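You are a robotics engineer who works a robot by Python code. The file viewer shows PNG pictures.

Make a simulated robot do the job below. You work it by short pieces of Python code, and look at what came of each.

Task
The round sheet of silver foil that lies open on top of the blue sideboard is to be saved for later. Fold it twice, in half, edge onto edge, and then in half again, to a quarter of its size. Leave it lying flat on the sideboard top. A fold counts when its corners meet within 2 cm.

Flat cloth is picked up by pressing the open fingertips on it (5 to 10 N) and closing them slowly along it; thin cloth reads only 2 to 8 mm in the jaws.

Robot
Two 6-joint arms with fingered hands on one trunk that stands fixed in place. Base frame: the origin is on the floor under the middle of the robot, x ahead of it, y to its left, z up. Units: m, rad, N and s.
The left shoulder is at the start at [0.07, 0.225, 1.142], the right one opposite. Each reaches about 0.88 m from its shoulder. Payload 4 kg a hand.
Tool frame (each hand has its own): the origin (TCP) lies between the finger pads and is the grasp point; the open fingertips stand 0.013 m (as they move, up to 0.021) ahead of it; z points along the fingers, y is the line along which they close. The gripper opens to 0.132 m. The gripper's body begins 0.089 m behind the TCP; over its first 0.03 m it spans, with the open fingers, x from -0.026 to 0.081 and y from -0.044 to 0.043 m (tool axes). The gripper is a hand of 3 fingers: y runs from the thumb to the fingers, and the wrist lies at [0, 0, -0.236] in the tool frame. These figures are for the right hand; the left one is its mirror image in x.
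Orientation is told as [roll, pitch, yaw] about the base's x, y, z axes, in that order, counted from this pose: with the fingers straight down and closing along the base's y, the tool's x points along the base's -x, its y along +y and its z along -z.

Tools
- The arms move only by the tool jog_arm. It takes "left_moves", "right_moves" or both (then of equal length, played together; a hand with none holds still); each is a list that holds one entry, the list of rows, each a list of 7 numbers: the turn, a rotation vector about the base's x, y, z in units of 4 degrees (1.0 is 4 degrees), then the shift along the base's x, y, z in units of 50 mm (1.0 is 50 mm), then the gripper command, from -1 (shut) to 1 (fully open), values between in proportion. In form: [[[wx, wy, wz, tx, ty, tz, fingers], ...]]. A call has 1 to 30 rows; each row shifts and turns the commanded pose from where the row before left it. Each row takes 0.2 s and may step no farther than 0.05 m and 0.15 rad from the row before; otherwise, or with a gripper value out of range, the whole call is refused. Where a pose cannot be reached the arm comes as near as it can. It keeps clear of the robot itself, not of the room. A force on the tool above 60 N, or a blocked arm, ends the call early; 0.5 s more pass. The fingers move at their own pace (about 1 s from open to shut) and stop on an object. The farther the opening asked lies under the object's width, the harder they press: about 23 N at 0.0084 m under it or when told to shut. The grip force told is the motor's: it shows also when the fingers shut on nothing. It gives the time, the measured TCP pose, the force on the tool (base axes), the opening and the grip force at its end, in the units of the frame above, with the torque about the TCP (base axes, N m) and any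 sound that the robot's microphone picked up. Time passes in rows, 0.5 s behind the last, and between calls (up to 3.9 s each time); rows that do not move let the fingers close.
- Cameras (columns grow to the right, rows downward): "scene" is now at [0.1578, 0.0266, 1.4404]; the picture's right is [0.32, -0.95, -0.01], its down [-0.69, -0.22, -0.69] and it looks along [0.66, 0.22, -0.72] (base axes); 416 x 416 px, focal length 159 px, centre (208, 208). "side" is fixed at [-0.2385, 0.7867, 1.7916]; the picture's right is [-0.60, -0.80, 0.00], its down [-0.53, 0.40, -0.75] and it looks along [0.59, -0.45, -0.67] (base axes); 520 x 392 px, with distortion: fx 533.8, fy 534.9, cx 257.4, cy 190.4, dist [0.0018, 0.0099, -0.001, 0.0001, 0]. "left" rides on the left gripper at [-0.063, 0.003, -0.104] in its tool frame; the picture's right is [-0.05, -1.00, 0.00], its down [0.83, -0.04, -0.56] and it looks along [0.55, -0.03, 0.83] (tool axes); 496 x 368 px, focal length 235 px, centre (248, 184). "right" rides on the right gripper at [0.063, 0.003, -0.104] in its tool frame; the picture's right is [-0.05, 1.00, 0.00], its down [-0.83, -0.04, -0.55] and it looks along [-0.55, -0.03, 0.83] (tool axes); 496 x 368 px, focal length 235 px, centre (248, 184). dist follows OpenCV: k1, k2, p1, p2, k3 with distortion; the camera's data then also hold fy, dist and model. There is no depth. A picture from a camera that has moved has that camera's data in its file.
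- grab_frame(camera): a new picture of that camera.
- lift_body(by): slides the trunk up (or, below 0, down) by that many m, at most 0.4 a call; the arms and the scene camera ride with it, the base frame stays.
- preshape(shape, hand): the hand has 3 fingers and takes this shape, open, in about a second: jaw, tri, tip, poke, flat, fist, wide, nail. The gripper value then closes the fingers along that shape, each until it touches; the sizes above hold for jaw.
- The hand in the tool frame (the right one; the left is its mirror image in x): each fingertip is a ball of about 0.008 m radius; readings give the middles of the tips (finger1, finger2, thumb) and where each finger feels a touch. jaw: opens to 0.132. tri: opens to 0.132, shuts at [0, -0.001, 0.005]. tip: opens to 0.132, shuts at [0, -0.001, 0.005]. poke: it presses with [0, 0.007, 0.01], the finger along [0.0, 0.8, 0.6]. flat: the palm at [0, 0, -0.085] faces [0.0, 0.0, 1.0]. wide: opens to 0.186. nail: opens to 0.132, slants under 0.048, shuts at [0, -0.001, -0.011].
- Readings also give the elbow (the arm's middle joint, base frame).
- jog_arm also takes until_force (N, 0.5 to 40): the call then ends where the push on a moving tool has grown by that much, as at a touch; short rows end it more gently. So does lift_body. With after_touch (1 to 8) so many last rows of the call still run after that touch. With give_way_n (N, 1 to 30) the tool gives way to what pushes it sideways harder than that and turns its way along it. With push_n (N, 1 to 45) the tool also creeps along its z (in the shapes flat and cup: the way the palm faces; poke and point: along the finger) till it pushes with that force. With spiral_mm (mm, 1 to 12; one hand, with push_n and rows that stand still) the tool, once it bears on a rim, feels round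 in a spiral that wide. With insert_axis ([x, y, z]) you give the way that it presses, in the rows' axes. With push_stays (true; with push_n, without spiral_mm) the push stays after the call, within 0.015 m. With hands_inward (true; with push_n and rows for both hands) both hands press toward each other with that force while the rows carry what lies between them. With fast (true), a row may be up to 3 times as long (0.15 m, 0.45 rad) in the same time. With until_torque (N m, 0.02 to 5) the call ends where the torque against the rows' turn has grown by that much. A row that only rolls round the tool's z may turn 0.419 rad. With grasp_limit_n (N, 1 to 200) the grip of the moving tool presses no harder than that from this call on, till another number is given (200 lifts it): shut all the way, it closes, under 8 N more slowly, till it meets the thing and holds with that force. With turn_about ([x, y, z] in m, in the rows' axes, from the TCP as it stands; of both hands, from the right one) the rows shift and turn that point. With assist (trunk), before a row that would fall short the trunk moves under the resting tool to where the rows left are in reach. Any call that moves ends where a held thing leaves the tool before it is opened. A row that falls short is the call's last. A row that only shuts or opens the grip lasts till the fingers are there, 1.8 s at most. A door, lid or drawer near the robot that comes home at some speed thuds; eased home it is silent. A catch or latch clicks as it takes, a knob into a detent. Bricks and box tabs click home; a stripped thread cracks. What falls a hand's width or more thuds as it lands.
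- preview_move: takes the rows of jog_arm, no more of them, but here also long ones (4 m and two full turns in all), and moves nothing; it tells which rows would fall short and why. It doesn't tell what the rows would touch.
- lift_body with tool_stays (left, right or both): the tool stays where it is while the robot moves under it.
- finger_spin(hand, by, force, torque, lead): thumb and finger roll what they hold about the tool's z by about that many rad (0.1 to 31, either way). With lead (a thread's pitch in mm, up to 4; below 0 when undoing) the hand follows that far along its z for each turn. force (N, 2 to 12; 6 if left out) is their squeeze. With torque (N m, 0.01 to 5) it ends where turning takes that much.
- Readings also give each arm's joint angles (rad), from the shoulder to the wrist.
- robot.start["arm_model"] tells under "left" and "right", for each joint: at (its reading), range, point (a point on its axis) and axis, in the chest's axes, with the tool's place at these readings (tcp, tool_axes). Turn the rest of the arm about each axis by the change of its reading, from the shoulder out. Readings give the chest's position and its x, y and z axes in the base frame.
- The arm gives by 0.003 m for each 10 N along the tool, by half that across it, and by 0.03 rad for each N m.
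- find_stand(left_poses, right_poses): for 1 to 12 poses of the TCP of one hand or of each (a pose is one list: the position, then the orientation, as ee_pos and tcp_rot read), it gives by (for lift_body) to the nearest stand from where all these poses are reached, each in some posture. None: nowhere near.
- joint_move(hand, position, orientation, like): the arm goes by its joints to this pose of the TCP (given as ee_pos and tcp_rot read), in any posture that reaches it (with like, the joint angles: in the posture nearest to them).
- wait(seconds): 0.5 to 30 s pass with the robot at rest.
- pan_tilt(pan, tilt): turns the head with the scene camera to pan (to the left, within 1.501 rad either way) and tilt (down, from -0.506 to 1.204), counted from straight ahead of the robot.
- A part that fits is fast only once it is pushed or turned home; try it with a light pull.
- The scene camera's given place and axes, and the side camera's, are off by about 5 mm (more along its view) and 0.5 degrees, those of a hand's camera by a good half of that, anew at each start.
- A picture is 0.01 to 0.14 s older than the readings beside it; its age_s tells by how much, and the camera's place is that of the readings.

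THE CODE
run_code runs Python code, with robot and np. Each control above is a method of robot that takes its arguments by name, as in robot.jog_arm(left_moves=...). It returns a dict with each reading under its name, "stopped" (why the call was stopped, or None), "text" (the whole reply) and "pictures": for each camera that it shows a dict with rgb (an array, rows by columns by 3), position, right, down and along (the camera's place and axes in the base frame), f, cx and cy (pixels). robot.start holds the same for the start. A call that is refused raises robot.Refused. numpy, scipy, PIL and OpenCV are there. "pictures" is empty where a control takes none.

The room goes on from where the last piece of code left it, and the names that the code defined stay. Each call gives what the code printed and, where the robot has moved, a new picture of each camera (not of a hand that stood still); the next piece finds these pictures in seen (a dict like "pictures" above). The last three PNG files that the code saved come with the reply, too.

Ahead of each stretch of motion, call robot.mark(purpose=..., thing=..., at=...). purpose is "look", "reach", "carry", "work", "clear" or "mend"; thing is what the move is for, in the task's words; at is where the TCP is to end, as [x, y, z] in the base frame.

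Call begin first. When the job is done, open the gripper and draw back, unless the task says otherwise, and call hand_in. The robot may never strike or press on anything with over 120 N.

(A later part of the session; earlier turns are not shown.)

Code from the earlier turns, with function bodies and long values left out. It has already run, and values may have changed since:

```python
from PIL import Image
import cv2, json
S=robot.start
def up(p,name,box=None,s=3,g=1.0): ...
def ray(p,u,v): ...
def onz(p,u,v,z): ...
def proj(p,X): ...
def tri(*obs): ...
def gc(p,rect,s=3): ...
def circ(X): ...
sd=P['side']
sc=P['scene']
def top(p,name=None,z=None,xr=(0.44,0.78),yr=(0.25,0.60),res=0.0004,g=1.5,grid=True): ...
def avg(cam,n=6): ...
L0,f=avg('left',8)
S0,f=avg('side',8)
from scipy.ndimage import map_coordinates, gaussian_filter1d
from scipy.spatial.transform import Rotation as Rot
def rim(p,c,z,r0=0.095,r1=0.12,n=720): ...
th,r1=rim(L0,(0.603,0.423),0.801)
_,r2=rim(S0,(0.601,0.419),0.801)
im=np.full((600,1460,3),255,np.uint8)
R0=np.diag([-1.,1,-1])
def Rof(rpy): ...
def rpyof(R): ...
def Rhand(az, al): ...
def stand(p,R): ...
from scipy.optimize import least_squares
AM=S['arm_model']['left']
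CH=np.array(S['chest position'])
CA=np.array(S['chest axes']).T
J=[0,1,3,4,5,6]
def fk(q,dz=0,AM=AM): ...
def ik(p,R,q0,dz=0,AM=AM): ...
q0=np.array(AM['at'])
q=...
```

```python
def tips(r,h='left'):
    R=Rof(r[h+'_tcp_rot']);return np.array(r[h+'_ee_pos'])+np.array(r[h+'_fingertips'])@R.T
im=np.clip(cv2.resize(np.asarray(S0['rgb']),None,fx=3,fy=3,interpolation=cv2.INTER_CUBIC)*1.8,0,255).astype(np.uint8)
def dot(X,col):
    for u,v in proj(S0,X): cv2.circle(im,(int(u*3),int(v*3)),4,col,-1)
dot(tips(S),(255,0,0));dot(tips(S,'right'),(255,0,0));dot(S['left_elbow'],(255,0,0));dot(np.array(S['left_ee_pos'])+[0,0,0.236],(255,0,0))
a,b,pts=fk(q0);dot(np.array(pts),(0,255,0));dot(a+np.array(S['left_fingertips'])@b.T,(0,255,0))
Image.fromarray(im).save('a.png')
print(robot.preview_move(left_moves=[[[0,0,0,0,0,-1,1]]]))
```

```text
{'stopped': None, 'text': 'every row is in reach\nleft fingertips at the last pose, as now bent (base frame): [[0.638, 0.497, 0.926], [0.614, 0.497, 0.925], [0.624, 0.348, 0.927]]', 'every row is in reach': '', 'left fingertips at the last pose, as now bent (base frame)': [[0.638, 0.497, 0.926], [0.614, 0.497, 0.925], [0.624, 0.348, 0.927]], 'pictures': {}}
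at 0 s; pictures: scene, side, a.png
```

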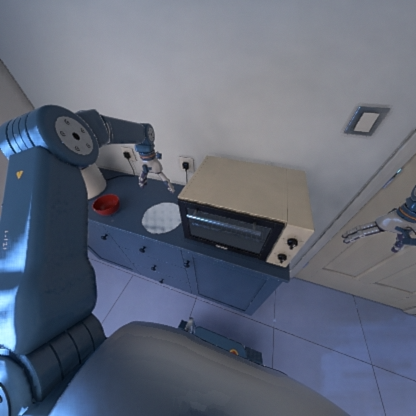

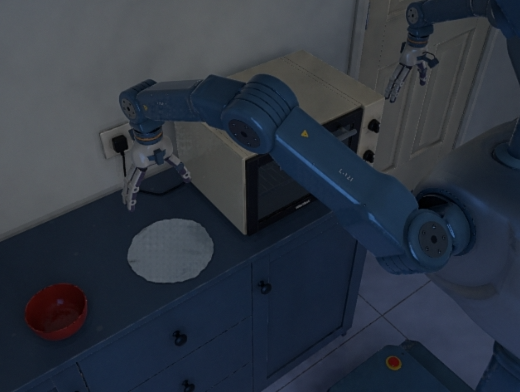

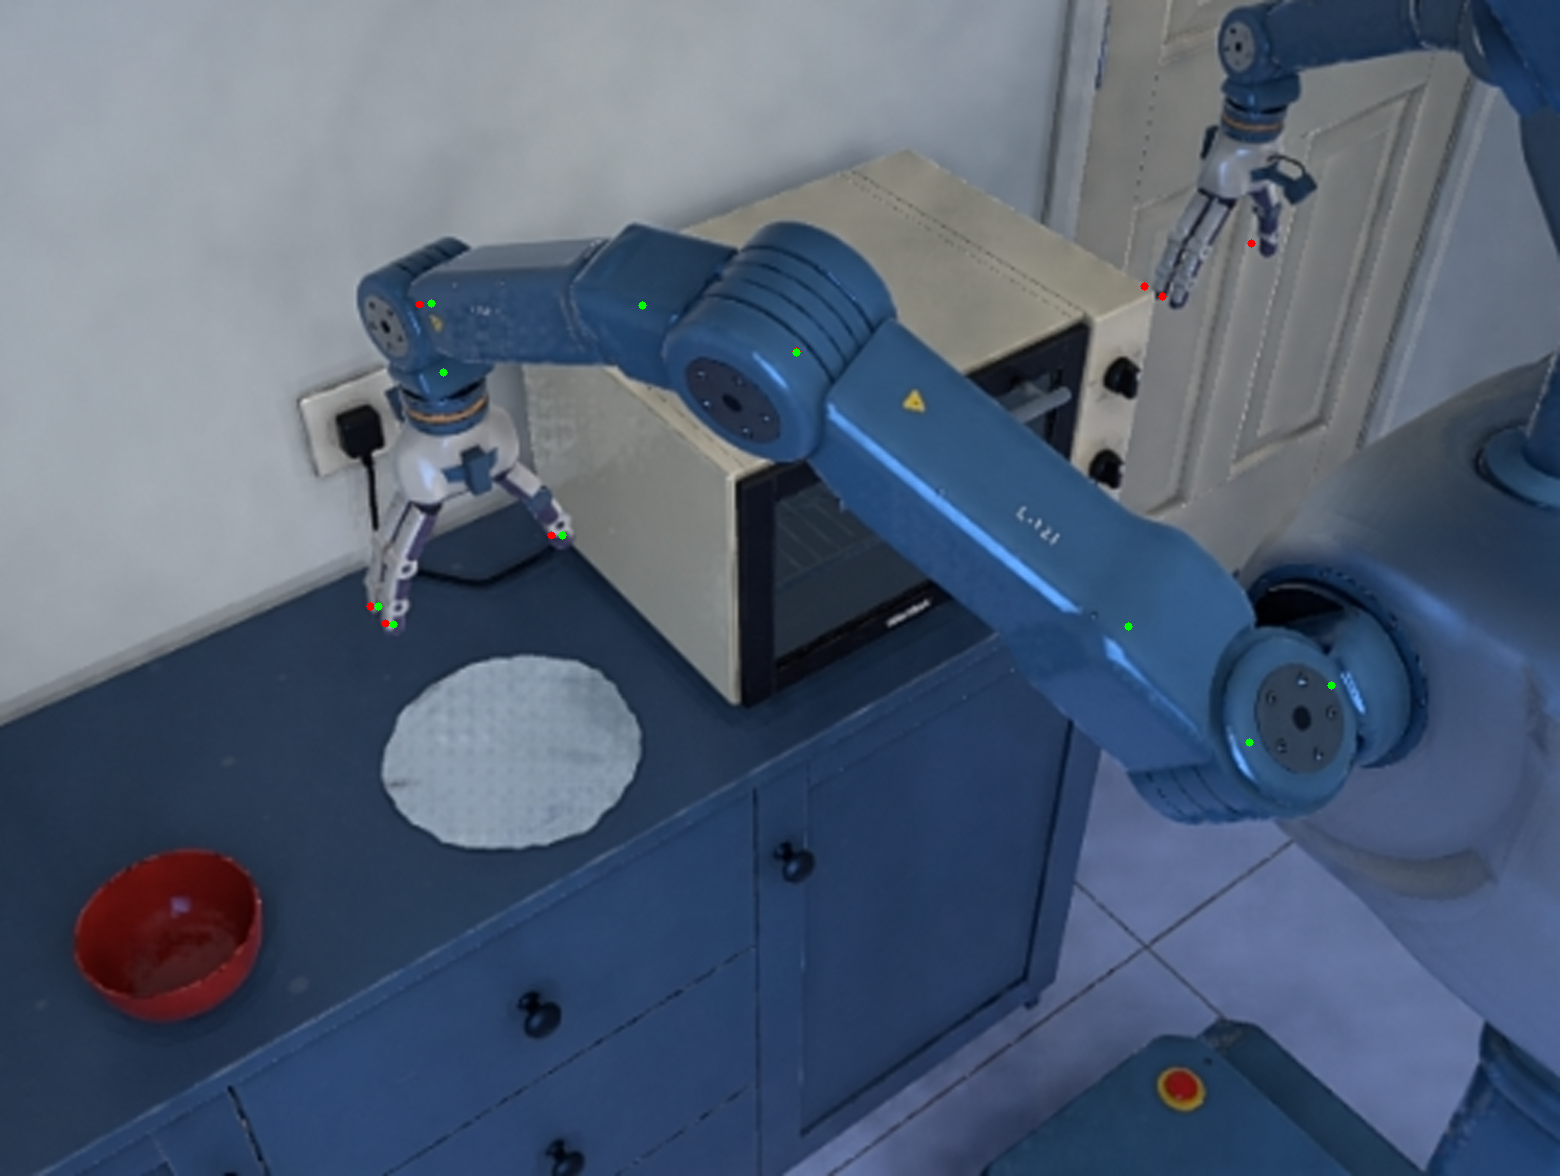

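```python
C0,f=avg('scene',8)
s=4
im=np.clip(cv2.resize(np.asarray(C0['rgb']),None,fx=s,fy=s,interpolation=cv2.INTER_CUBIC)*1.5,0,255).astype(np.uint8)
def dot(X,col):
    for u,v in proj(C0,X): cv2.circle(im,(int(u*s),int(v*s)),2,col,-1)
dot(tips(S),(255,0,0));dot(tips(S,'right'),(255,0,0));dot(S['left_elbow'],(255,0,0));dot(np.array(S['left_ee_pos'])+[0,0,0.236],(255,0,0))
a,b,pts=fk(q0);dot(np.array(pts[3:]),(0,255,0));dot(a+np.array(S['left_fingertips'])@b.T,(0,255,0))
AR=S['arm_model']['right'];a,b,pts=fk(np.array(AR['at']),0,AR);dot(a+np.array(S['right_fingertips'])@b.T,(0,255,0))
t=np.linspace(0,2*np.pi,36);dot(np.c_[0.603+0.107*np.cos(t),0.423+0.107*np.sin(t),0.801+0*t],(255,0,0))
dot(np.c_[np.full(30,0.4707),np.linspace(-0.2,0.8,30),np.full(30,0.801)],(255,0,0))
Image.fromarray(im[380:1150,150:1664]).save('a.png')
Image.fromarray(cv2.resize(im[440:980,460:860],None,fx=2,fy=2)).save('b.png')
```

```text
at 0 s; pictures: a.png, b.png
```

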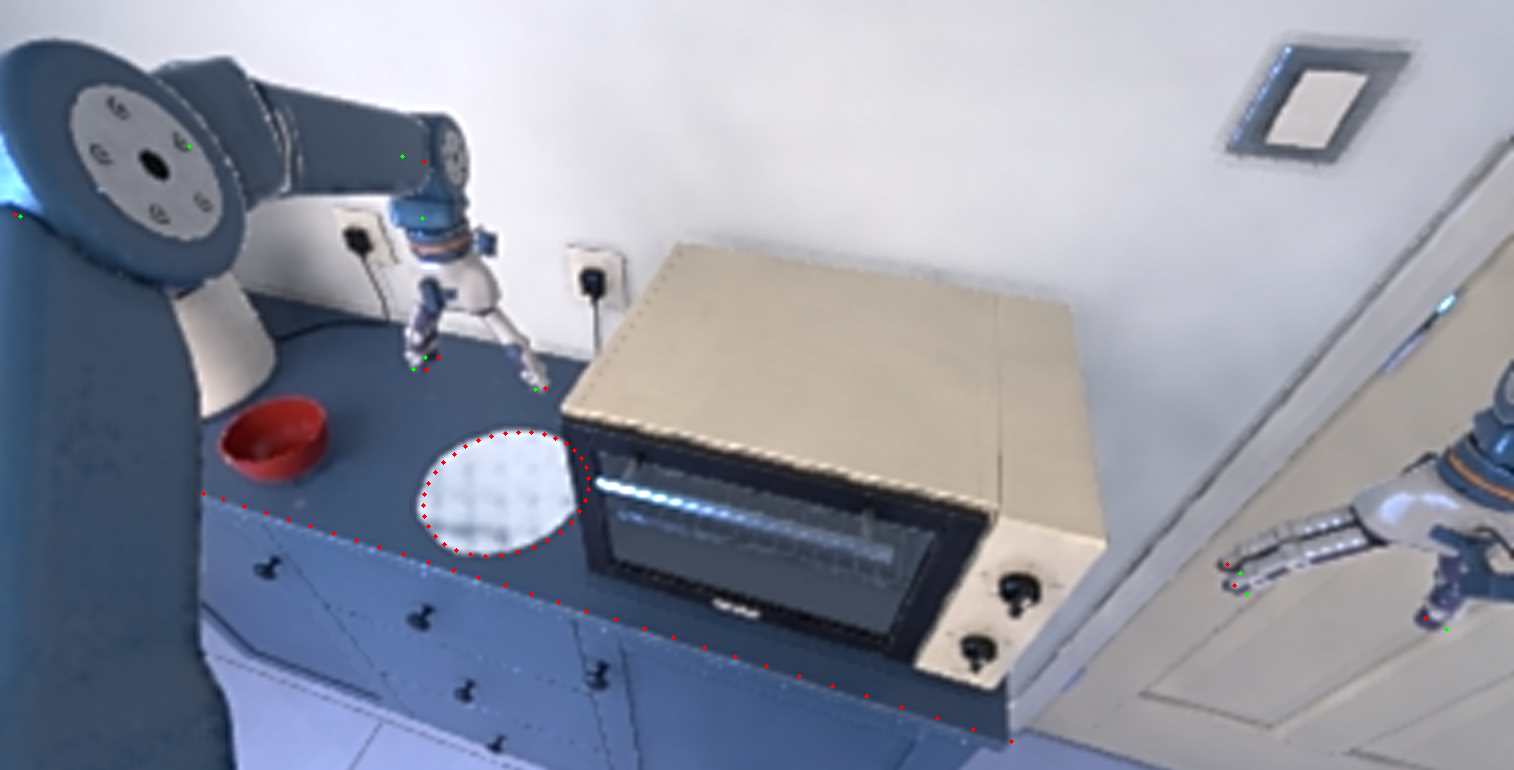

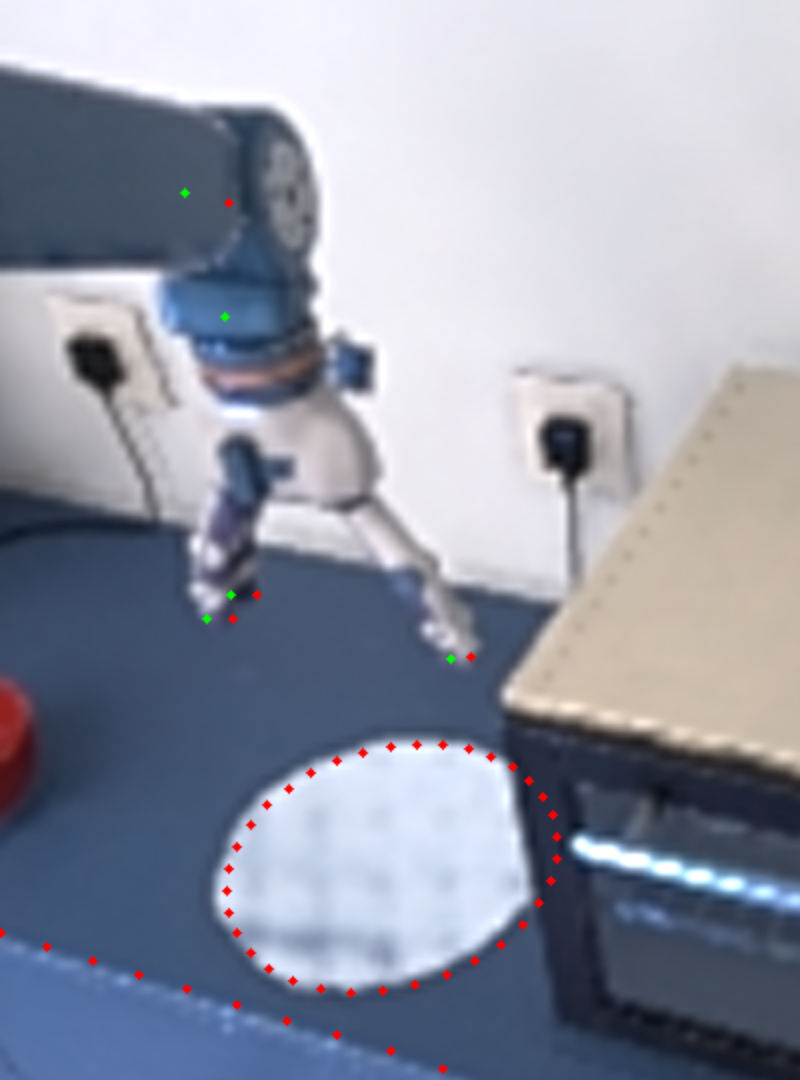

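```python
CA=Rot.from_euler('y',0.0412).as_matrix();CH=np.array([0.0455,0.0005,1.1417])
print(fk(q0)[0])
def chain(keys,q,dz,n=6,show=True):
    out=[]
    from scipy.spatial.transform import Slerp
    for (p0,Ra),(p1,Rb) in zip(keys[:-1],keys[1:]):
        sl=Slerp([0,1],Rot.from_matrix([Ra,Rb]));em=0;dm=0
        for t in np.linspace(0,1,n+1)[1:]:
            qn,e=ik(np.array(p0)*(1-t)+np.array(p1)*t,sl(t).as_matrix(),q,dz);em=max(em,e);dm=max(dm,abs(qn-q).max());q=qn
        if show: print(np.round(p1,3),np.round(q[J],2),'err %.4f step %.2f'%(em,dm),'elb',np.round(fk(q,dz)[2][3],2))
    return q
p0=np.array(S['left_ee_pos']);Rs=Rof(S['left_tcp_rot'])
for az in (0,15):
 for dz in (0.0,0.08,0.16):
  for al0 in (45,55):
    print('az',az,'dz',dz,'al',al0)
    keys=[(p0+[0,0,dz],Rs),((0.485,0.42,0.80),Rhand(az,al0)),((0.455,0.42,0.80),Rhand(az,al0)),((0.44,0.42,0.85),Rhand(az,al0+10)),((0.53,0.42,0.90),Rhand(az,85)),((0.615,0.42,0.815),Rhand(az,100))]
    chain(keys,q0,dz)
```

```text
[0.62680098 0.4232     0.97921929]
az 0 dz 0.0 al 45
[0.485 0.42  0.8  ] [ 2.53  1.59  2.16 -2.86 -0.65  1.32] err 0.0322 step 0.65 elb [0.11 0.55 1.12]
[0.455 0.42  0.8  ] [ 2.53  1.65  2.21 -2.86 -0.74  1.27] err 0.0521 step 0.02 elb [0.1  0.55 1.1 ]
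[0.44 0.42 0.85] [ 2.79  1.57  2.28 -2.33 -1.01  0.99] err 0.0684 step 0.12 elb [0.12 0.55 1.13]
[0.53 0.42 0.9 ] [ 2.57  0.71  1.74 -0.81 -0.77  0.16] err 0.0503 step 0.38 elb [0.26 0.44 1.33]
[0.615 0.42  0.815] [ 1.9   0.37  0.9  -0.18 -1.13 -0.25] err 0.0000 step 0.20 elb [0.39 0.34 1.2 ]
az 0 dz 0.0 al 55
[0.485 0.42  0.8  ] [ 2.66  1.57  2.13 -2.39 -0.73  0.96] err 0.0219 step 0.55 elb [0.12 0.55 1.13]
[0.455 0.42  0.8  ] [ 2.61  1.57  2.19 -2.49 -0.79  1.05] err 0.0423 step 0.02 elb [0.12 0.55 1.13]
[0.44 0.42 0.85] [ 2.9   1.57  2.19 -2.02 -1.11  0.75] err 0.0480 step 0.10 elb [0.12 0.55 1.13]
[0.53 0.42 0.9 ] [ 2.57  0.71  1.74 -0.81 -0.77  0.16] err 0.0302 step 0.29 elb [0.26 0.44 1.33]
[0.615 0.42  0.815] [ 1.9   0.37  0.9  -0.18 -1.13 -0.25] err 0.0000 step 0.20 elb [0.39 0.34 1.2 ]
az 0 dz 0.08 al 45
[0.485 0.42  0.8  ] [ 2.56  1.97  2.02 -2.81 -0.55  0.88] err 0.0101 step 0.99 elb [0.05 0.52 1.1 ]
[0.455 0.42  0.8  ] [ 2.5   1.92  2.05 -2.86 -0.54  0.98] err 0.0185 step 0.08 elb [0.05 0.53 1.12]
[0.44 0.42 0.85] [ 2.48  1.57  2.18 -2.67 -0.72  1.19] err 0.0384 step 0.12 elb [0.12 0.55 1.2 ]
[0.53 0.42 0.9 ] [ 2.35  0.68  1.7  -0.8  -0.58  0.15] err 0.0260 step 0.40 elb [0.3  0.43 1.37]
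[0.615 0.42  0.815] [ 1.67  0.34  0.72 -0.1  -1.09 -0.29] err 0.0000 step 0.25 elb [0.4  0.33 1.22]
az 0 dz 0.08 al 55
[0.485 0.42  0.8  ] [ 2.32  1.36  2.03 -2.86 -0.44  1.53] err 0.0147 step 0.69 elb [0.16 0.54 1.24]
[0.455 0.42  0.8  ] [ 2.37  1.57  2.08 -2.8  -0.54  1.28] err 0.0121 step 0.13 elb [0.11 0.55 1.2 ]
[0.44 0.42 0.85] [ 2.62  1.57  2.13 -2.24 -0.83  0.85] err 0.0239 step 0.11 elb [0.12 0.55 1.21]
[0.53 0.42 0.9 ] [ 2.35  0.68  1.7  -0.8  -0.58  0.15] err 0.0101 step 0.30 elb [0.3  0.43 1.37]
[0.615 0.42  0.815] [ 1.67  0.34  0.72 -0.1  -1.09 -0.29] err 0.0000 step 0.25 elb [0.4  0.33 1.22]
az 0 dz 0.16 al 45
[0.485 0.42  0.8  ] [ 2.72  2.38  1.79 -2.66 -0.52  0.31] err 0.0000 step 1.90 elb [0.02 0.45 1.08]
[0.455 0.42  0.8  ] [ 2.6   2.31  1.85 -2.77 -0.46  0.48] err 0.0000 step 0.03 elb [0.   0.46 1.1 ]
[0.44 0.42 0.85] [ 2.48  1.89  2.04 -2.68 -0.61  0.85] err 0.0000 step 0.10 elb [0.05 0.53 1.2 ]
[0.53 0.42 0.9 ] [ 2.97  2.01  1.92 -2.09 -1.28  0.32] err 0.0845 step 0.27 elb [0.1  0.52 1.16]
[0.615 0.42  0.815] [ 2.97  2.24  1.8  -2.26 -1.28  0.18] err 0.2042 step 0.04 elb [0.08 0.48 1.1 ]
az 0 dz 0.16 al 55
[0.485 0.42  0.8  ] [ 2.81  2.37  1.8  -2.55 -0.79  0.23] err 0.0284 step 2.07 elb [0.04 0.45 1.07]
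[0.455 0.42  0.8  ] [ 2.68  2.29  1.87 -2.58 -0.71  0.35] err 0.0000 step 0.02 elb [0.02 0.47 1.1 ]
[0.44 0.42 0.85] [ 2.66  2.    2.01 -2.38 -0.9   0.52] err 0.0000 step 0.05 elb [0.06 0.52 1.17]
[0.53 0.42 0.9 ] [ 2.97  2.01  1.92 -2.09 -1.28  0.32] err 0.0845 step 0.19 elb [0.1  0.52 1.16]
[0.615 0.42  0.815] [ 2.97  2.24  1.8  -2.26 -1.28  0.18] err 0.2042 step 0.04 elb [0.08 0.48 1.1 ]
az 15 dz 0.0 al 45
[0.485 0.42  0.8  ] [ 2.6   1.7   2.25 -2.86 -0.93  1.41] err 0.0099 step 0.63 elb [0.1  0.55 1.09]
[0.455 0.42  0.8  ] [ 2.58  1.69  2.3  -2.86 -1.    1.44] err 0.0297 step 0.01 elb [0.1  0.55 1.09]
[0.44 0.42 0.85] [ 2.77  1.57  2.36 -2.47 -1.16  1.33] err 0.0462 step 0.09 elb [0.12 0.55 1.13]
[0.53 0.42 0.9 ] [ 2.57  0.69  1.74 -0.83 -0.77  0.44] err 0.0329 step 0.35 elb [0.26 0.43 1.33]
[0.615 0.42  0.815] [ 1.89  0.38  0.88 -0.14 -1.15 -0.03] err 0.0000 step 0.20 elb [0.39 0.35 1.2 ]
az 15 dz 0.0 al 55
[0.485 0.42  0.8  ] [ 2.65  1.57  2.21 -2.54 -0.91  1.31] err 0.0034 step 0.57 elb [0.12 0.55 1.13]
[0.455 0.42  0.8  ] [ 2.61  1.57  2.27 -2.62 -0.97  1.39] err 0.0220 step 0.01 elb [0.12 0.55 1.13]
[0.44 0.42 0.85] [ 2.89  1.57  2.26 -2.14 -1.2   1.1 ] err 0.0334 step 0.09 elb [0.12 0.55 1.13]
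[0.53 0.42 0.9 ] [ 2.57  0.69  1.74 -0.83 -0.77  0.44] err 0.0190 step 0.38 elb [0.26 0.43 1.33]
[0.615 0.42  0.815] [ 1.89  0.38  0.88 -0.14 -1.15 -0.03] err 0.0000 step 0.20 elb [0.39 0.35 1.2 ]
az 15 dz 0.08 al 45
[0.485 0.42  0.8  ] [ 2.71  2.19  2.07 -2.86 -0.87  0.89] err 0.0149 step 1.57 elb [0.04 0.49 1.04]
[0.455 0.42  0.8  ] [ 2.61  2.06  2.11 -2.86 -0.85  1.03] err 0.0274 step 0.03 elb [0.04 0.51 1.08]
[0.44 0.42 0.85] [ 2.48  1.57  2.26 -2.76 -0.91  1.49] err 0.0211 step 0.14 elb [0.12 0.55 1.2 ]
[0.53 0.42 0.9 ] [ 2.35  0.66  1.71 -0.83 -0.57  0.45] err 0.0097 step 0.43 elb [0.3  0.42 1.37]
[0.615 0.42  0.815] [ 1.66  0.36  0.7  -0.04 -1.11 -0.07] err 0.0000 step 0.26 elb [0.4  0.34 1.21]
az 15 dz 0.08 al 55
[0.485 0.42  0.8  ] [ 2.24  1.09  2.08 -2.86 -0.59  2.03] err 0.0264 step 0.70 elb [0.23 0.51 1.29]
[0.455 0.42  0.8  ] [ 2.63  2.03  2.14 -2.74 -0.95  1.  ] err 0.0254 step 0.64 elb [0.05 0.51 1.08]
[0.44 0.42 0.85] [ 2.61  1.57  2.2  -2.37 -0.94  1.2 ] err 0.0106 step 0.21 elb [0.12 0.55 1.21]
[0.53 0.42 0.9 ] [ 2.35  0.66  1.71 -0.83 -0.57  0.45] err 0.0000 step 0.33 elb [0.3  0.42 1.37]
[0.615 0.42  0.815] [ 1.66  0.36  0.7  -0.04 -1.11 -0.07] err 0.0000 step 0.26 elb [0.4  0.34 1.21]
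az 15 dz 0.16 al 45
[0.485 0.42  0.8  ] [ 1.62  0.27  1.84 -2.86 -1.02  2.99] err 0.0783 step 0.85 elb [0.41 0.31 1.28]
[0.455 0.42  0.8  ] [ 1.6   0.26  1.91 -2.86 -1.1   3.  ] err 0.0837 step 0.02 elb [0.41 0.31 1.27]
[0.44 0.42 0.85] [ 2.6   2.14  2.1  -2.82 -0.91  0.93] err 0.0835 step 1.97 elb [0.03 0.5  1.14]
[0.53 0.42 0.9 ] [ 2.97  2.02  1.93 -2.12 -1.29  0.59] err 0.0860 step 0.17 elb [0.1  0.52 1.16]
[0.615 0.42  0.815] [ 2.97  2.22  1.78 -2.2  -1.26  0.43] err 0.2024 step 0.04 elb [0.09 0.48 1.1 ]
az 15 dz 0.16 al 55
[0.485 0.42  0.8  ] [ 1.8   0.44  1.84 -2.86 -0.63  2.73] err 0.0640 step 0.88 elb [0.39 0.36 1.33]
[0.455 0.42  0.8  ] [ 1.81  0.46  1.92 -2.86 -0.7   2.72] err 0.0714 step 0.01 elb [0.38 0.37 1.33]
[0.44 0.42 0.85] [ 2.74  2.16  2.05 -2.57 -1.1   0.75] err 0.0647 step 1.80 elb [0.05 0.49 1.13]
[0.53 0.42 0.9 ] [ 2.97  2.02  1.93 -2.12 -1.29  0.59] err 0.0860 step 0.14 elb [0.1  0.52 1.16]
[0.615 0.42  0.815] [ 2.97  2.22  1.78 -2.2  -1.26  0.43] err 0.2024 step 0.04 elb [0.09 0.48 1.1 ]
at 0 s; pictures: none, as the robot has not moved
```

```python
def sols(p,R,dz):
    out=[]
    for g in ([2.0,0.6,0,1.8,-0.8,-0.6,0],[2.0,0.6,0,1.8,-2.4,-0.6,1.5],[2.0,0.6,0,1.8,0.3,0.6,-1.5],[2.0,0.6,0,1.8,1.8,0.6,-2.5],[2.0,0.6,0,1.8,-1.5,0.6,1]):
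        q,e=ik(np.array(p),R,g,dz)
        if e<1e-3 and q[1]<1.55 and not any(abs(q-o).max()<0.02 for o in out): out.append(q)
    return out
for dz in (0.0,0.1,0.16):
  for al in (45,55,65):
    for az in (-15,0,15,30,45):
        print(dz,al,az,[np.round(q[J],2).tolist() for q in sols((0.46,0.42,0.80),Rhand(az,al),dz)])
```

```text
0.0 45 -15 []
0.0 45 0 []
0.0 45 15 []
0.0 45 30 [[2.32, 1.15, 2.35, 0.18, 1.11, -0.87]]
0.0 45 45 [[2.2, 0.63, 2.31, -2.68, -1.12, 2.85], [2.2, 0.63, 2.31, 0.46, 1.12, -0.29]]
0.0 55 -15 []
0.0 55 0 []
0.0 55 15 []
0.0 55 30 [[2.49, 1.26, 2.3, -2.64, -0.98, 1.94], [2.49, 1.26, 2.3, 0.5, 0.98, -1.2]]
0.0 55 45 [[2.34, 0.78, 2.27, -2.52, -0.92, 2.55], [2.33, 0.78, 2.27, 0.63, 0.92, -0.59]]
0.0 65 -15 []
0.0 65 0 []
0.0 65 15 []
0.0 65 30 [[2.55, 1.19, 2.22, -2.29, -0.85, 1.72], [2.55, 1.19, 2.22, 0.86, 0.85, -1.42]]
0.0 65 45 [[2.43, 0.88, 2.2, -2.22, -0.77, 2.19], [2.43, 0.88, 2.2, 0.92, 0.77, -0.95]]
0.1 45 -15 [[2.09, 1.37, 1.92, -0.96, 0.36, -0.67]]
0.1 45 0 [[1.98, 1.17, 2.02, -0.59, 0.7, -0.67]]
0.1 45 15 [[1.88, 0.91, 2.09, -0.3, 0.99, -0.45]]
0.1 45 30 [[1.83, 0.63, 2.1, 0.03, 1.12, -0.18]]
0.1 45 45 [[1.82, 0.4, 2.07, 0.38, 1.09, 0.04]]
0.1 55 -15 [[2.19, 1.33, 1.94, -0.16, 0.23, -1.4]]
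0.1 55 0 [[2.1, 1.18, 2.02, -0.2, 0.5, -1.0]]
0.1 55 15 [[2.02, 0.95, 2.08, -0.08, 0.73, -0.66]]
0.1 55 30 [[1.96, 0.72, 2.09, 0.14, 0.85, -0.37]]
0.1 55 45 [[1.94, 0.52, 2.06, -2.73, -0.85, 3.0], [1.93, 0.52, 2.06, 0.41, 0.85, -0.13]]
0.1 65 -15 [[2.18, 1.15, 1.92, -2.63, -0.21, 1.27], [2.18, 1.15, 1.92, 0.52, 0.21, -1.88]]
0.1 65 0 [[2.14, 1.06, 1.98, -2.86, -0.37, 1.82], [2.14, 1.06, 1.98, 0.28, 0.37, -1.32]]
0.1 65 15 [[2.1, 0.93, 2.02, -2.86, -0.5, 2.2], [2.09, 0.92, 2.02, 0.27, 0.51, -0.93]]
0.1 65 30 [[2.05, 0.77, 2.03, -2.77, -0.59, 2.52], [2.05, 0.77, 2.03, 0.38, 0.59, -0.62]]
0.1 65 45 [[2.02, 0.62, 2.01, -2.58, -0.61, 2.75], [2.02, 0.62, 2.01, 0.56, 0.61, -0.39]]
0.16 45 -15 [[1.67, 0.92, 1.74, -1.04, 0.79, -0.2]]
0.16 45 0 [[1.64, 0.82, 1.84, -0.65, 0.94, -0.25]]
0.16 45 15 [[1.62, 0.66, 1.9, -0.3, 1.07, -0.15]]
0.16 45 30 [[1.61, 0.48, 1.92, 0.04, 1.12, 0.01]]
0.16 45 45 [[1.62, 0.31, 1.89, 0.39, 1.06, 0.15]]
0.16 55 -15 [[1.79, 0.93, 1.78, -0.93, 0.52, -0.29]]
0.16 55 0 [[1.77, 0.84, 1.86, -0.54, 0.66, -0.35]]
0.16 55 15 [[1.74, 0.71, 1.91, -0.23, 0.79, -0.26]]
0.16 55 30 [[1.73, 0.55, 1.92, 0.06, 0.85, -0.1]]
0.16 55 45 [[1.72, 0.41, 1.9, 0.36, 0.82, 0.04]]
0.16 65 -15 [[1.85, 0.87, 1.77, -0.73, 0.29, -0.41]]
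0.16 65 0 [[1.85, 0.81, 1.83, -0.34, 0.41, -0.49]]
0.16 65 15 [[1.83, 0.71, 1.87, -0.08, 0.51, -0.39]]
0.16 65 30 [[1.82, 0.6, 1.88, 0.16, 0.57, -0.25]]
0.16 65 45 [[1.8, 0.5, 1.86, 0.41, 0.57, -0.12]]
at 0 s; pictures: none, as the robot has not moved
```

```python
L1,f=avg('left',16)
th,r1=rim(L1,(0.603,0.423),0.801,r0=0.0995,r1=0.113,n=1440)
from scipy.ndimage import median_filter
r1m=median_filter(r1,5,mode='wrap')
k=gaussian_filter1d(r1m,3,order=2,mode='wrap');k2=np.minimum(np.abs(k),np.percentile(np.abs(k),90))
F=np.fft.rfft(k2-k2.mean())
idx=np.argsort(-np.abs(F[20:130]))[:8]+20
for i in idx: print(i,round(abs(F[i])/np.abs(F[20:130]).mean(),2),'phase deg',round(np.degrees(-np.angle(F[i]))/i,2))
# front edge in the left picture
im=np.asarray(L1['rgb'],float).sum(2)
for u in (140,170,200,230,260):
    g=gaussian_filter1d(im[185:215,u],0.7,order=1);i=np.argmax(g);v=185+i+0.5*(g[i-1]-g[i+1])/(g[i-1]-2*g[i]+g[i+1])+0.5
    print(np.round(onz(L1,u+0.5,v,0.801),4))
im=np.full((600,1460,3),255,np.uint8)
for a in np.arange(0,360,11.25):
    cv2.line(im,(int(10+a*4),0),(int(10+a*4),600),(200,200,200));cv2.putText(im,'%d'%a,(int(10+a*4),590),0,0.4,(0,0,0))
cv2.polylines(im,[np.c_[10+np.degrees(th)*4,300-(r1m-0.106)*50000].astype(np.int32)],False,(255,0,0),1)
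Image.fromarray(im).save('a.png')
```

```text
64 5.21 phase deg 0.54
35 2.87 phase deg -0.94
29 2.43 phase deg 4.45
63 2.26 phase deg 1.71
41 2.16 phase deg -3.93
31 2.14 phase deg 0.16
20 2.01 phase deg -5.64
84 1.96 phase deg -0.55
[0.4706 0.5756 0.801 ]
[0.4698 0.5309 0.801 ]
[0.4697 0.4857 0.801 ]
[0.4695 0.4403 0.801 ]
[0.4694 0.3944 0.801 ]
at 0 s; pictures: a.png
```

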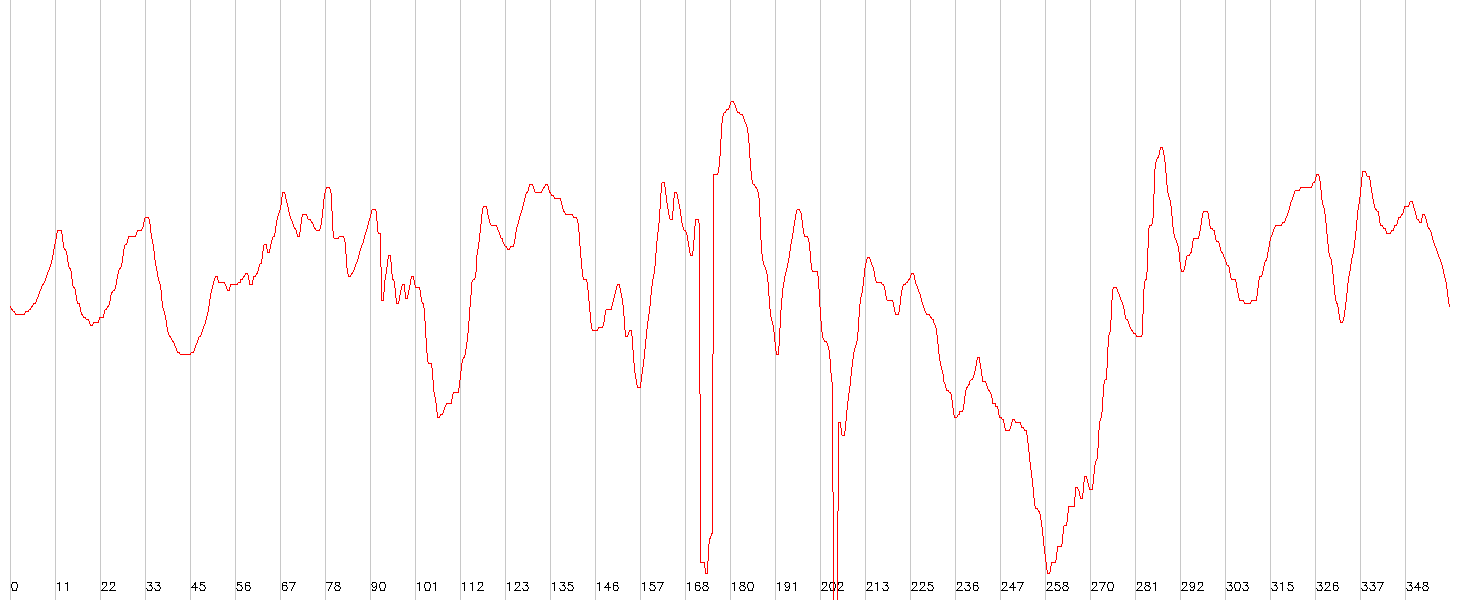

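```python
def G(w): return float(np.clip(w/0.066-1,-1,1))
def rows_from(p,R,way):
    rows=[]
    for (pn,Rn,g) in way:
        rv=Rot.from_matrix(Rn@R.T).as_rotvec()
        rows.append([*map(float,rv/np.radians(4)),*map(float,(np.array(pn)-p)/0.05),float(g)]);p,R=np.array(pn),Rn
    return rows
def stats(rows):
    a=np.array(rows);return 'n %d max turn %.3f max step %.4f'%(len(a),np.linalg.norm(a[:,:3],axis=1).max()*np.radians(4),np.linalg.norm(a[:,3:6],axis=1).max()*0.05)
def ss(t): return t*t*(3-2*t)
def bez(P,t):
    P=[np.array(x,float) for x in P]
    while len(P)>1: P=[a*(1-t)+b*t for a,b in zip(P[:-1],P[1:])]
    return P[0]
def ikpos(p,qw,q,dz):
    def full(x): return np.array([x[0],x[1],0,x[2],*qw])
    s=least_squares(lambda x:fk(full(x),dz)[0]-p,q[[0,1,3]]);return full(s.x),np.linalg.norm(s.fun)
def tcp_for_finger(pf,R,w,zt=0.005): return np.array(pf)-R@np.array([0,w/2+0.008,zt])
def tipsat(p,R,w,zt=0.005): return p+R@np.array([0,w/2+0.008,zt]),p+R@np.array([0,-w/2-0.009,zt-0.001])
DZ=0.10;AL=50;W0=0.075;YC=0.423
Rg=Rhand(0,AL)
pA=tcp_for_finger((0.517,YC,0.845),Rg,W0)
qs,e=ik(p0,Rs,q0,DZ);qA,e2=ik(pA,Rg,[2,1.1,0,2,-0.4,0.6,-0.8],DZ);print(np.round(qs,2),np.round(qA,2),e,e2,pA)
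def approach(p0,qs,dz,N=20):
    way=[];q=qs.copy();Q=[]
    for i in range(1,N+1):
        t=ss(i/N);p=bez([p0,(0.53,YC,0.965),pA+[-0.005,0,0.06],pA],t)
        q,e=ikpos(p,qs[4:]*(1-t)+qA[4:]*t,q,dz);R=fk(q,dz)[1];w=0.132+(W0-0.132)*t
        way.append((p,R,G(w)));Q.append(q)
    return way,Q
way,Q=approach(p0,qs,DZ)
for (p,R,g),q in zip(way,Q): print(np.round(p,3),np.round(q[J],2),np.round(R[:,2],2),'thumb',np.round(tipsat(p,R,(g+1)*0.066)[1],3),'wrist',np.round(fk(q,DZ)[2][5],2))
print(stats(rows_from(p0,Rs,way)))
for xf,zf,w in [(0.521,0.81,W0),(0.474,0.81,W0),(0.469,0.815,0.002),(0.45,0.83,0.002)]:
    p=tcp_for_finger((xf,YC,zf),Rg,w);q,e=ik(p,Rg,qA,DZ);print(np.round(p,3),np.round(q[J],2),round(e,4))
```

```text
[ 2.16  0.43  0.    1.15 -0.27 -0.96  1.35] [ 2.16  1.24  0.    2.03 -0.26  0.52 -1.01] 4.5523199644315413e-10 3.012798720005617e-14 [0.47893104 0.423      0.81958339]
[0.625 0.423 0.979] [ 2.17  0.44  1.17 -0.27 -0.95  1.33] [ 0.01 -0.01 -1.  ] thumb [0.623 0.348 0.976] wrist [0.62 0.43 1.22]
[0.619 0.423 0.978] [ 2.19  0.46  1.21 -0.27 -0.92  1.28] [ 0.02 -0.04 -1.  ] thumb [0.614 0.349 0.976] wrist [0.61 0.43 1.21]
[0.61  0.423 0.976] [ 2.23  0.51  1.28 -0.27 -0.87  1.21] [ 0.05 -0.08 -1.  ] thumb [0.601 0.35  0.977] wrist [0.6  0.44 1.21]
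[0.598 0.423 0.972] [ 2.28  0.58  1.36 -0.27 -0.81  1.1 ] [ 0.09 -0.14 -0.99] thumb [0.585 0.352 0.977] wrist [0.58 0.46 1.21]
[0.584 0.423 0.968] [ 2.34  0.69  1.45 -0.27 -0.73  0.98] [ 0.16 -0.22 -0.96] thumb [0.568 0.355 0.976] wrist [0.55 0.47 1.2 ]
[0.57  0.423 0.961] [ 2.41  0.86  1.54 -0.27 -0.64  0.84] [ 0.26 -0.32 -0.91] thumb [0.55  0.358 0.974] wrist [0.51 0.5  1.18]
[0.555 0.423 0.952] [ 2.52  1.18  1.64 -0.27 -0.55  0.69] [ 0.45 -0.46 -0.76] thumb [0.537 0.362 0.974] wrist [0.45 0.53 1.13]
[0.541 0.423 0.942] [ 2.57  1.43  1.69 -0.26 -0.44  0.52] [ 0.6  -0.5  -0.62] thumb [0.523 0.365 0.965] wrist [0.41 0.54 1.08]
[0.527 0.423 0.93 ] [ 2.54  1.47  1.73 -0.26 -0.33  0.35] [ 0.64 -0.45 -0.62] thumb [0.506 0.365 0.944] wrist [0.39 0.52 1.06]
[0.515 0.423 0.917] [ 2.51  1.5   1.78 -0.26 -0.22  0.17] [ 0.67 -0.41 -0.62] thumb [0.492 0.367 0.922] wrist [0.38 0.51 1.05]
[0.504 0.423 0.902] [ 2.47  1.53  1.82 -0.26 -0.11 -0.  ] [ 0.69 -0.35 -0.63] thumb [0.48  0.369 0.9  ] wrist [0.37 0.5  1.03]
[0.495 0.423 0.888] [ 2.44  1.57  1.87 -0.26 -0.   -0.18] [ 0.72 -0.29 -0.63] thumb [0.471 0.373 0.878] wrist [0.35 0.48 1.02]
[0.489 0.423 0.874] [ 2.42  1.6   1.91 -0.26  0.1  -0.34] [ 0.73 -0.24 -0.64] thumb [0.464 0.377 0.857] wrist [0.34 0.47 1.  ]
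[0.484 0.423 0.861] [ 2.39  1.63  1.95 -0.26  0.2  -0.5 ] [ 0.75 -0.18 -0.64] thumb [0.46  0.382 0.838] wrist [0.32 0.46 1.  ]
[0.481 0.423 0.849] [ 2.37  1.66  1.98 -0.26  0.29 -0.64] [ 0.75 -0.12 -0.64] thumb [0.457 0.387 0.822] wrist [0.31 0.45 0.99]
[0.479 0.423 0.839] [ 2.36  1.68  2.01 -0.26  0.36 -0.76] [ 0.76 -0.08 -0.65] thumb [0.456 0.392 0.809] wrist [0.31 0.44 0.99]
[0.479 0.423 0.831] [ 2.31  1.59  2.03 -0.26  0.43 -0.86] [ 0.73 -0.04 -0.68] thumb [0.452 0.4   0.798] wrist [0.31 0.43 0.99]
[0.479 0.423 0.825] [ 2.21  1.35  2.03 -0.26  0.48 -0.94] [ 0.67 -0.02 -0.74] thumb [0.447 0.415 0.791] wrist [0.32 0.43 1.  ]
[0.479 0.423 0.821] [ 2.17  1.26  2.03 -0.26  0.51 -0.99] [ 0.65 -0.01 -0.76] thumb [0.446 0.421 0.788] wrist [0.33 0.42 1.  ]
[0.479 0.423 0.82 ] [ 2.16  1.24  2.03 -0.26  0.52 -1.01] [ 0.64  0.   -0.77] thumb [0.446 0.423 0.787] wrist [0.33 0.42 1.  ]
n 20 max turn 0.327 max step 0.0182
[0.483 0.423 0.785] [ 1.92  0.97  1.93 -0.52  0.64 -0.51] 0.0
[0.436 0.423 0.785] [ 1.99  1.24  2.03 -0.5   0.62 -0.81] 0.0
[0.459 0.423 0.813] [ 2.2   1.4   2.06 -0.19  0.51 -1.23] 0.0
[0.44  0.423 0.828] [ 2.29  1.57  2.11 -0.    0.56 -1.57] 0.0178
at 0 s; pictures: none, as the robot has not moved
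```

```python
def ikal(p,al,j5,q,dz,j7=None):
    # position, slant and a given forearm roll; the sideways lean is left free
    def full(x): return np.array([x[0],x[1],0,x[2],j5,x[3],x[4] if j7 is None else j7])
    def f(x):
        a,b,_=fk(full(x),dz);z=b[:,2]
        return np.r_[a-p,0.3*(np.arctan2(-z[2],z[0])-np.radians(al)),0.3*(b[1,1] if j7 is None else x[4]-j7)]
    s=least_squares(f,q[[0,1,3,5,6]]);return full(s.x),np.linalg.norm(s.fun)
DZ=0.14
qs,e=ik(p0,Rs,q0,DZ);qA,e2=ik(pA,Rg,[2,1.1,0,2,-0.4,0.6,-0.8],DZ);print(np.round(qs,2),np.round(qA,2),e,e2,pA)
def approach(p0,qs,dz,N=20):
    way=[];q=qs.copy();Q=[]
    for i in range(1,N+1):
        t=ss(i/N);p=bez([p0,(0.54,YC,0.94),pA+[-0.002,0,0.05],pA],t)
        q,e=ikal(p,90+(AL-90)*t,qs[4]*(1-t)+qA[4]*t,q,dz,qs[6]*(1-t)+qA[6]*t);R=fk(q,dz)[1];w=0.132+(W0-0.132)*t
        way.append((p,R,G(w)));Q.append(q)
    return way,Q
way,Q=approach(p0,qs,DZ)
for (p,R,g),q in zip(way,Q): print(np.round(p,3),np.round(q[J],2),np.round(R[:,2],2),'thumb',np.round(tipsat(p,R,(g+1)*0.066)[1],3),'wrist',np.round(fk(q,DZ)[2][5],2))
print(stats(rows_from(p0,Rs,way)))
for xf,zf,w in [(0.521,0.81,W0),(0.474,0.81,W0),(0.469,0.815,0.002),(0.45,0.83,0.002)]:
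    p=tcp_for_finger((xf,YC,zf),Rg,w);q,e=ik(p,Rg,qA,DZ);print(np.round(p,3),np.round(q[J],2),round(e,4))
q,e=ik(np.array([0.459,YC,0.813]),Rg,qA,DZ);j5a=q[4]
for t in np.linspace(0,1,11):
    ph=np.pi*t;p=np.array([0.547-0.088*np.cos(ph),YC,0.813+0.09*np.sin(ph)]);al=AL+(92-AL)*min(1,t*1.3)
    q,e=ikal(p,al,j5a+(-0.1-j5a)*t,q,DZ);print(np.round(p,3),round(al),np.round(q[J],2),'beta',round(np.degrees(np.arcsin(fk(q,DZ)[1][1,2])),1),round(e,4))
```

```text
[ 2.07  0.42  0.    1.13 -0.24 -0.9   1.33] [ 1.9   0.96  0.    1.93 -0.54  0.66 -0.49] 1.7789027474434716e-13 1.905109242272589e-09 [0.47893104 0.423      0.81958339]
[0.625 0.423 0.978] [ 2.08  0.43  1.14 -0.24 -0.89  1.32] [ 0.01 -0.01 -1.  ] thumb [0.623 0.348 0.975] wrist [0.62 0.43 1.21]
[0.62  0.423 0.976] [ 2.1   0.45  1.19 -0.24 -0.85  1.28] [ 0.02 -0.02 -1.  ] thumb [0.616 0.349 0.973] wrist [0.61 0.43 1.21]
[0.611 0.423 0.972] [ 2.13  0.48  1.25 -0.25 -0.8   1.22] [ 0.04 -0.04 -1.  ] thumb [0.604 0.35  0.97 ] wrist [0.6  0.43 1.21]
[0.601 0.423 0.966] [ 2.16  0.53  1.33 -0.27 -0.73  1.14] [ 0.07 -0.07 -0.99] thumb [0.589 0.352 0.966] wrist [0.58 0.44 1.2 ]
[0.588 0.423 0.959] [ 2.19  0.58  1.41 -0.28 -0.66  1.05] [ 0.11 -0.11 -0.99] thumb [0.571 0.354 0.96 ] wrist [0.56 0.45 1.19]
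[0.574 0.423 0.95 ] [ 2.22  0.66  1.48 -0.3  -0.58  0.94] [ 0.15 -0.15 -0.98] thumb [0.553 0.358 0.952] wrist [0.54 0.46 1.18]
[0.56  0.423 0.94 ] [ 2.25  0.74  1.55 -0.32 -0.51  0.82] [ 0.19 -0.19 -0.96] thumb [0.534 0.361 0.943] wrist [0.51 0.47 1.17]
[0.546 0.423 0.928] [ 2.27  0.83  1.61 -0.34 -0.45  0.69] [ 0.24 -0.23 -0.94] thumb [0.516 0.365 0.931] wrist [0.49 0.48 1.15]
[0.532 0.423 0.916] [ 2.28  0.93  1.66 -0.36 -0.38  0.56] [ 0.28 -0.26 -0.92] thumb [0.5   0.369 0.917] wrist [0.47 0.49 1.13]
[0.52  0.423 0.903] [ 2.28  1.02  1.7  -0.39 -0.32  0.42] [ 0.33 -0.29 -0.9 ] thumb [0.485 0.373 0.902] wrist [0.44 0.49 1.12]
[0.509 0.423 0.89 ] [ 2.28  1.09  1.73 -0.41 -0.26  0.29] [ 0.37 -0.3  -0.88] thumb [0.472 0.377 0.886] wrist [0.42 0.49 1.1 ]
[0.499 0.423 0.878] [ 2.26  1.16  1.77 -0.43 -0.18  0.15] [ 0.42 -0.29 -0.86] thumb [0.462 0.382 0.869] wrist [0.4  0.49 1.08]
[0.492 0.423 0.866] [ 2.24  1.2   1.8  -0.45 -0.08  0.03] [ 0.46 -0.26 -0.85] thumb [0.454 0.386 0.852] wrist [0.38 0.49 1.07]
[0.486 0.423 0.854] [ 2.2   1.21  1.84 -0.47  0.06 -0.09] [ 0.51 -0.22 -0.83] thumb [0.449 0.391 0.835] wrist [0.37 0.47 1.05]
[0.483 0.423 0.844] [ 2.13  1.17  1.89 -0.49  0.22 -0.2 ] [ 0.55 -0.15 -0.82] thumb [0.446 0.398 0.819] wrist [0.35 0.46 1.04]
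[0.48  0.423 0.836] [ 2.06  1.11  1.92 -0.51  0.39 -0.3 ] [ 0.58 -0.09 -0.81] thumb [0.444 0.406 0.806] wrist [0.34 0.44 1.03]
[0.479 0.423 0.829] [ 1.99  1.04  1.93 -0.52  0.51 -0.38] [ 0.61 -0.04 -0.79] thumb [0.444 0.413 0.797] wrist [0.34 0.43 1.02]
[0.479 0.423 0.824] [ 1.94  1.    1.93 -0.53  0.59 -0.44] [ 0.63 -0.02 -0.78] thumb [0.445 0.419 0.791] wrist [0.33 0.43 1.01]
[0.479 0.423 0.821] [ 1.91  0.97  1.93 -0.53  0.64 -0.47] [ 0.64 -0.   -0.77] thumb [0.446 0.422 0.788] wrist [0.33 0.42 1.  ]
[0.479 0.423 0.82 ] [ 1.9   0.96  1.93 -0.54  0.66 -0.49] [ 0.64  0.   -0.77] thumb [0.446 0.423 0.787] wrist [0.33 0.42 1.  ]
n 20 max turn 0.177 max step 0.0183
[0.483 0.423 0.785] [ 1.73  0.8   1.81 -0.59  0.75 -0.26] 0.0
[0.436 0.423 0.785] [ 1.73  0.94  1.91 -0.64  0.8  -0.39] 0.0
[0.459 0.423 0.813] [ 1.88  1.01  1.95 -0.56  0.69 -0.52] 0.0
[0.44  0.423 0.828] [ 2.01  1.25  2.03 -0.47  0.6  -0.83] 0.0
[0.459 0.423 0.813] 50 [ 1.88  1.01  1.95 -0.56  0.69 -0.52] beta 0.0 0.0
[0.463 0.423 0.841] 55 [ 2.19  1.35  1.88 -0.52  0.1  -0.84] beta -12.8 0.0
[0.476 0.423 0.866] 61 [ 2.3   1.34  1.77 -0.47 -0.22 -0.83] beta -20.7 0.0
[0.495 0.423 0.886] 66 [ 2.29  1.18  1.73 -0.42 -0.29 -0.69] beta -19.8 0.0
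[0.52  0.423 0.899] 72 [ 2.25  0.97  1.69 -0.38 -0.32 -0.54] beta -15.4 0.0
[0.547 0.423 0.903] 77 [ 2.18  0.75  1.59 -0.33 -0.38 -0.39] beta -9.5 0.0
[0.574 0.423 0.899] 83 [ 2.08  0.57  1.44 -0.29 -0.49 -0.29] beta -3.9 0.0
[0.599 0.423 0.886] 88 [ 1.94  0.44  1.23 -0.24 -0.64 -0.23] beta 0.6 0.0
[0.618 0.423 0.866] 92 [ 1.79  0.36  0.99 -0.19 -0.78 -0.22] beta 3.4 0.0
[0.631 0.423 0.841] 92 [ 1.67  0.33  0.83 -0.15 -0.82 -0.23] beta 4.4 0.0
[0.635 0.423 0.813] 92 [ 1.55  0.31  0.69 -0.1  -0.85 -0.24] beta 4.7 0.0
at 0 s; pictures: none, as the robot has not moved
```

```python
def Rh(az,al,be):
    # be: lean of the fingers toward the left of the heading, about the closing axis
    R=Rhand(az,al);return R@Rot.from_euler('y',be,degrees=True).as_matrix()
print(np.round(Rh(0,50,20),3))
for dz in (0.0,0.05):
 for al in (50,57):
  for be in (12,18,24,30):
    out=[]
    for xf,zf,w in [(0.521,0.813,W0),(0.474,0.813,W0),(0.469,0.817,0.002),(0.462,0.84,0.002)]:
        R=Rh(0,al,be);p=tcp_for_finger((xf,YC,zf),R,w);q,e=ik(p,R,[2.4,1.0,0,2.2,-2.5,-0.8,1.8],dz);out.append(str(np.round(q[J],2).tolist())+(' E%.3f'%e if e>1e-3 else ''))
    print(dz,al,be,*out)
```

```text
[[-0.22   0.766  0.604]
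 [ 0.94   0.     0.342]
 [ 0.262  0.643 -0.72 ]]
0.0 50 12 [2.61, 1.73, 2.24, -2.81, -0.96, 1.14] [2.52, 1.65, 2.32, -2.86, -1.04, 1.29] E0.027 [2.57, 1.57, 2.33, -2.82, -1.04, 1.33] E0.023 [2.64, 1.57, 2.38, -2.75, -1.13, 1.3] E0.035
0.0 50 18 [2.33, 1.02, 2.25, -2.86, -0.94, 1.92] E0.014 [2.53, 1.66, 2.35, -2.86, -1.15, 1.29] E0.019 [2.56, 1.57, 2.36, -2.86, -1.14, 1.37] E0.006 [2.62, 1.57, 2.41, -2.8, -1.22, 1.34] E0.017
0.0 50 24 [2.18, 0.73, 2.25, -2.86, -1.06, 2.25] E0.003 [2.21, 0.86, 2.37, -2.86, -1.18, 2.15] E0.018 [2.34, 1.03, 2.37, -2.86, -1.16, 1.95] E0.002 [2.54, 1.41, 2.43, -2.83, -1.27, 1.53]
0.0 50 30 [2.1, 0.54, 2.24, -2.75, -1.13, 2.4] [2.1, 0.71, 2.36, -2.86, -1.29, 2.34] [2.22, 0.71, 2.36, -2.77, -1.22, 2.25] [2.33, 0.84, 2.42, -2.75, -1.26, 2.09]
0.0 57 12 [2.49, 1.29, 2.22, -2.65, -0.84, 1.45] [2.55, 1.57, 2.32, -2.7, -1.06, 1.25] E0.022 [2.67, 1.57, 2.3, -2.56, -1.08, 1.14] E0.016 [2.74, 1.57, 2.34, -2.5, -1.16, 1.12] E0.027
0.0 57 18 [2.34, 0.97, 2.24, -2.73, -0.88, 1.85] [2.53, 1.57, 2.36, -2.77, -1.16, 1.3] E0.005 [2.65, 1.57, 2.34, -2.64, -1.17, 1.2] [2.72, 1.57, 2.38, -2.58, -1.25, 1.18] E0.011
0.0 57 24 [2.25, 0.73, 2.24, -2.7, -0.95, 2.08] [2.3, 1.04, 2.37, -2.79, -1.13, 1.87] [2.39, 0.95, 2.35, -2.67, -1.06, 1.85] [2.54, 1.16, 2.4, -2.61, -1.16, 1.6]
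0.0 57 30 [2.18, 0.53, 2.23, -2.6, -1.0, 2.24] [2.19, 0.71, 2.36, -2.7, -1.17, 2.18] [2.28, 0.66, 2.33, -2.6, -1.09, 2.12] [2.39, 0.77, 2.39, -2.57, -1.14, 1.98]
0.05 50 12 [2.72, 2.16, 2.13, -2.86, -1.0, 0.73] E0.003 [2.54, 1.89, 2.21, -2.86, -0.95, 1.03] E0.022 [2.56, 1.8, 2.24, -2.86, -0.97, 1.12] E0.009 [2.53, 1.64, 2.3, -2.86, -1.0, 1.29] E0.017
0.05 50 18 [2.05, 0.6, 2.13, -2.86, -0.93, 2.39] E0.033 [2.59, 1.95, 2.24, -2.86, -1.08, 0.98] E0.032 [2.65, 1.95, 2.26, -2.86, -1.13, 0.97] E0.018 [2.58, 1.74, 2.33, -2.86, -1.14, 1.19] E0.011
0.05 50 24 [1.97, 0.52, 2.13, -2.86, -1.06, 2.5] E0.011 [1.94, 0.54, 2.24, -2.86, -1.19, 2.52] E0.024 [2.08, 0.66, 2.26, -2.86, -1.12, 2.36] E0.015 [2.2, 0.82, 2.33, -2.86, -1.14, 2.18] E0.012
0.05 50 30 [1.92, 0.43, 2.12, -2.78, -1.13, 2.55] [1.89, 0.53, 2.23, -2.86, -1.27, 2.56] [2.01, 0.55, 2.25, -2.81, -1.21, 2.47] [2.1, 0.64, 2.32, -2.82, -1.24, 2.36]
0.05 57 12 [2.23, 0.99, 2.13, -2.86, -0.71, 1.92] E0.010 [2.4, 1.57, 2.25, -2.86, -0.91, 1.34] [2.41, 1.36, 2.23, -2.77, -0.86, 1.48] [2.57, 1.57, 2.28, -2.67, -1.01, 1.21] E0.011
0.05 57 18 [2.12, 0.76, 2.14, -2.86, -0.84, 2.18] E0.005 [2.22, 1.07, 2.26, -2.86, -0.95, 1.87] E0.015 [2.25, 1.0, 2.25, -2.85, -0.93, 1.93] [2.41, 1.24, 2.31, -2.76, -1.01, 1.61]
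0.05 57 24 [2.05, 0.6, 2.14, -2.79, -0.94, 2.31] [2.05, 0.74, 2.26, -2.86, -1.07, 2.25] E0.004 [2.15, 0.75, 2.25, -2.8, -1.01, 2.17] [2.26, 0.88, 2.32, -2.76, -1.05, 2.0]
0.05 57 30 [1.99, 0.43, 2.12, -2.66, -0.99, 2.4] [1.98, 0.55, 2.24, -2.76, -1.14, 2.4] [2.08, 0.53, 2.23, -2.68, -1.07, 2.32] [2.17, 0.62, 2.3, -2.67, -1.1, 2.23]
at 0 s; pictures: none, as the robot has not moved
```

```python
KEYS=['time','left_ee_pos','left_tcp_rot','left_wrist_force','left_torque','left_width','left_grasp_force','left_fingertips','left_joint angles','chest position']
def show(r):
    global cur
    cur=r
    print('stopped:',r['stopped'])
    print('; '.join('%s %s'%(k.replace('left_',''),r.get(k)) for k in KEYS))
    print('tips',np.round(tips(r),4).tolist())
    for l in r['text'].split('\n'):
        if not l.startswith(('left_ee','left_tcp','left_wr','left_tor','left_wi','left_gr','left_sh','left_fingertips','left_jo','left_el','right_','time','trunk','chest','head')): print('  >',l)
def pose(r=None):
    r=r or cur;return np.array(r['left_ee_pos']),Rof(r['left_tcp_rot'])
robot.mark(purpose='reach',thing='round sheet of silver foil',at=[float(x) for x in pA])
r=robot.lift_body(by=0.15,tool_stays='left');show(r);print(r['chest axes'],r['trunk travel left (down, up)'])
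DZ=r['chest position'][2]-1.1417
print(fk(np.array(r['left_joint angles']),DZ)[0])
```

```text
stopped: None
time 2.7; ee_pos [0.6268, 0.4232, 0.9786]; tcp_rot [-0.005, 0.001, -0.011]; wrist_force [0.8, -0.1, 0.1]; torque [-0.01, 0.01, 0.03]; width 0.132; grasp_force 0.1; fingertips [[-0.0122, 0.0738, 0.0054], [0.0116, 0.0735, 0.0049], [0.0003, -0.0755, 0.0038]]; joint angles [2.054, 0.422, 0.0, 1.129, -0.234, -0.887, 1.326]; chest position [0.0266, 0.0007, 1.2907]
tips [[0.6398, 0.4968, 0.9728], [0.616, 0.4968, 0.9733], [0.6257, 0.3477, 0.9752]]
[[0.9998, 0.0, -0.0192], [0.0, 1.0, 0.0], [0.0192, 0.0, 0.9998]] [-0.825, 0.015]
[0.62432515 0.42323259 0.97847497]
at 3 s; pictures: scene, right, side
```

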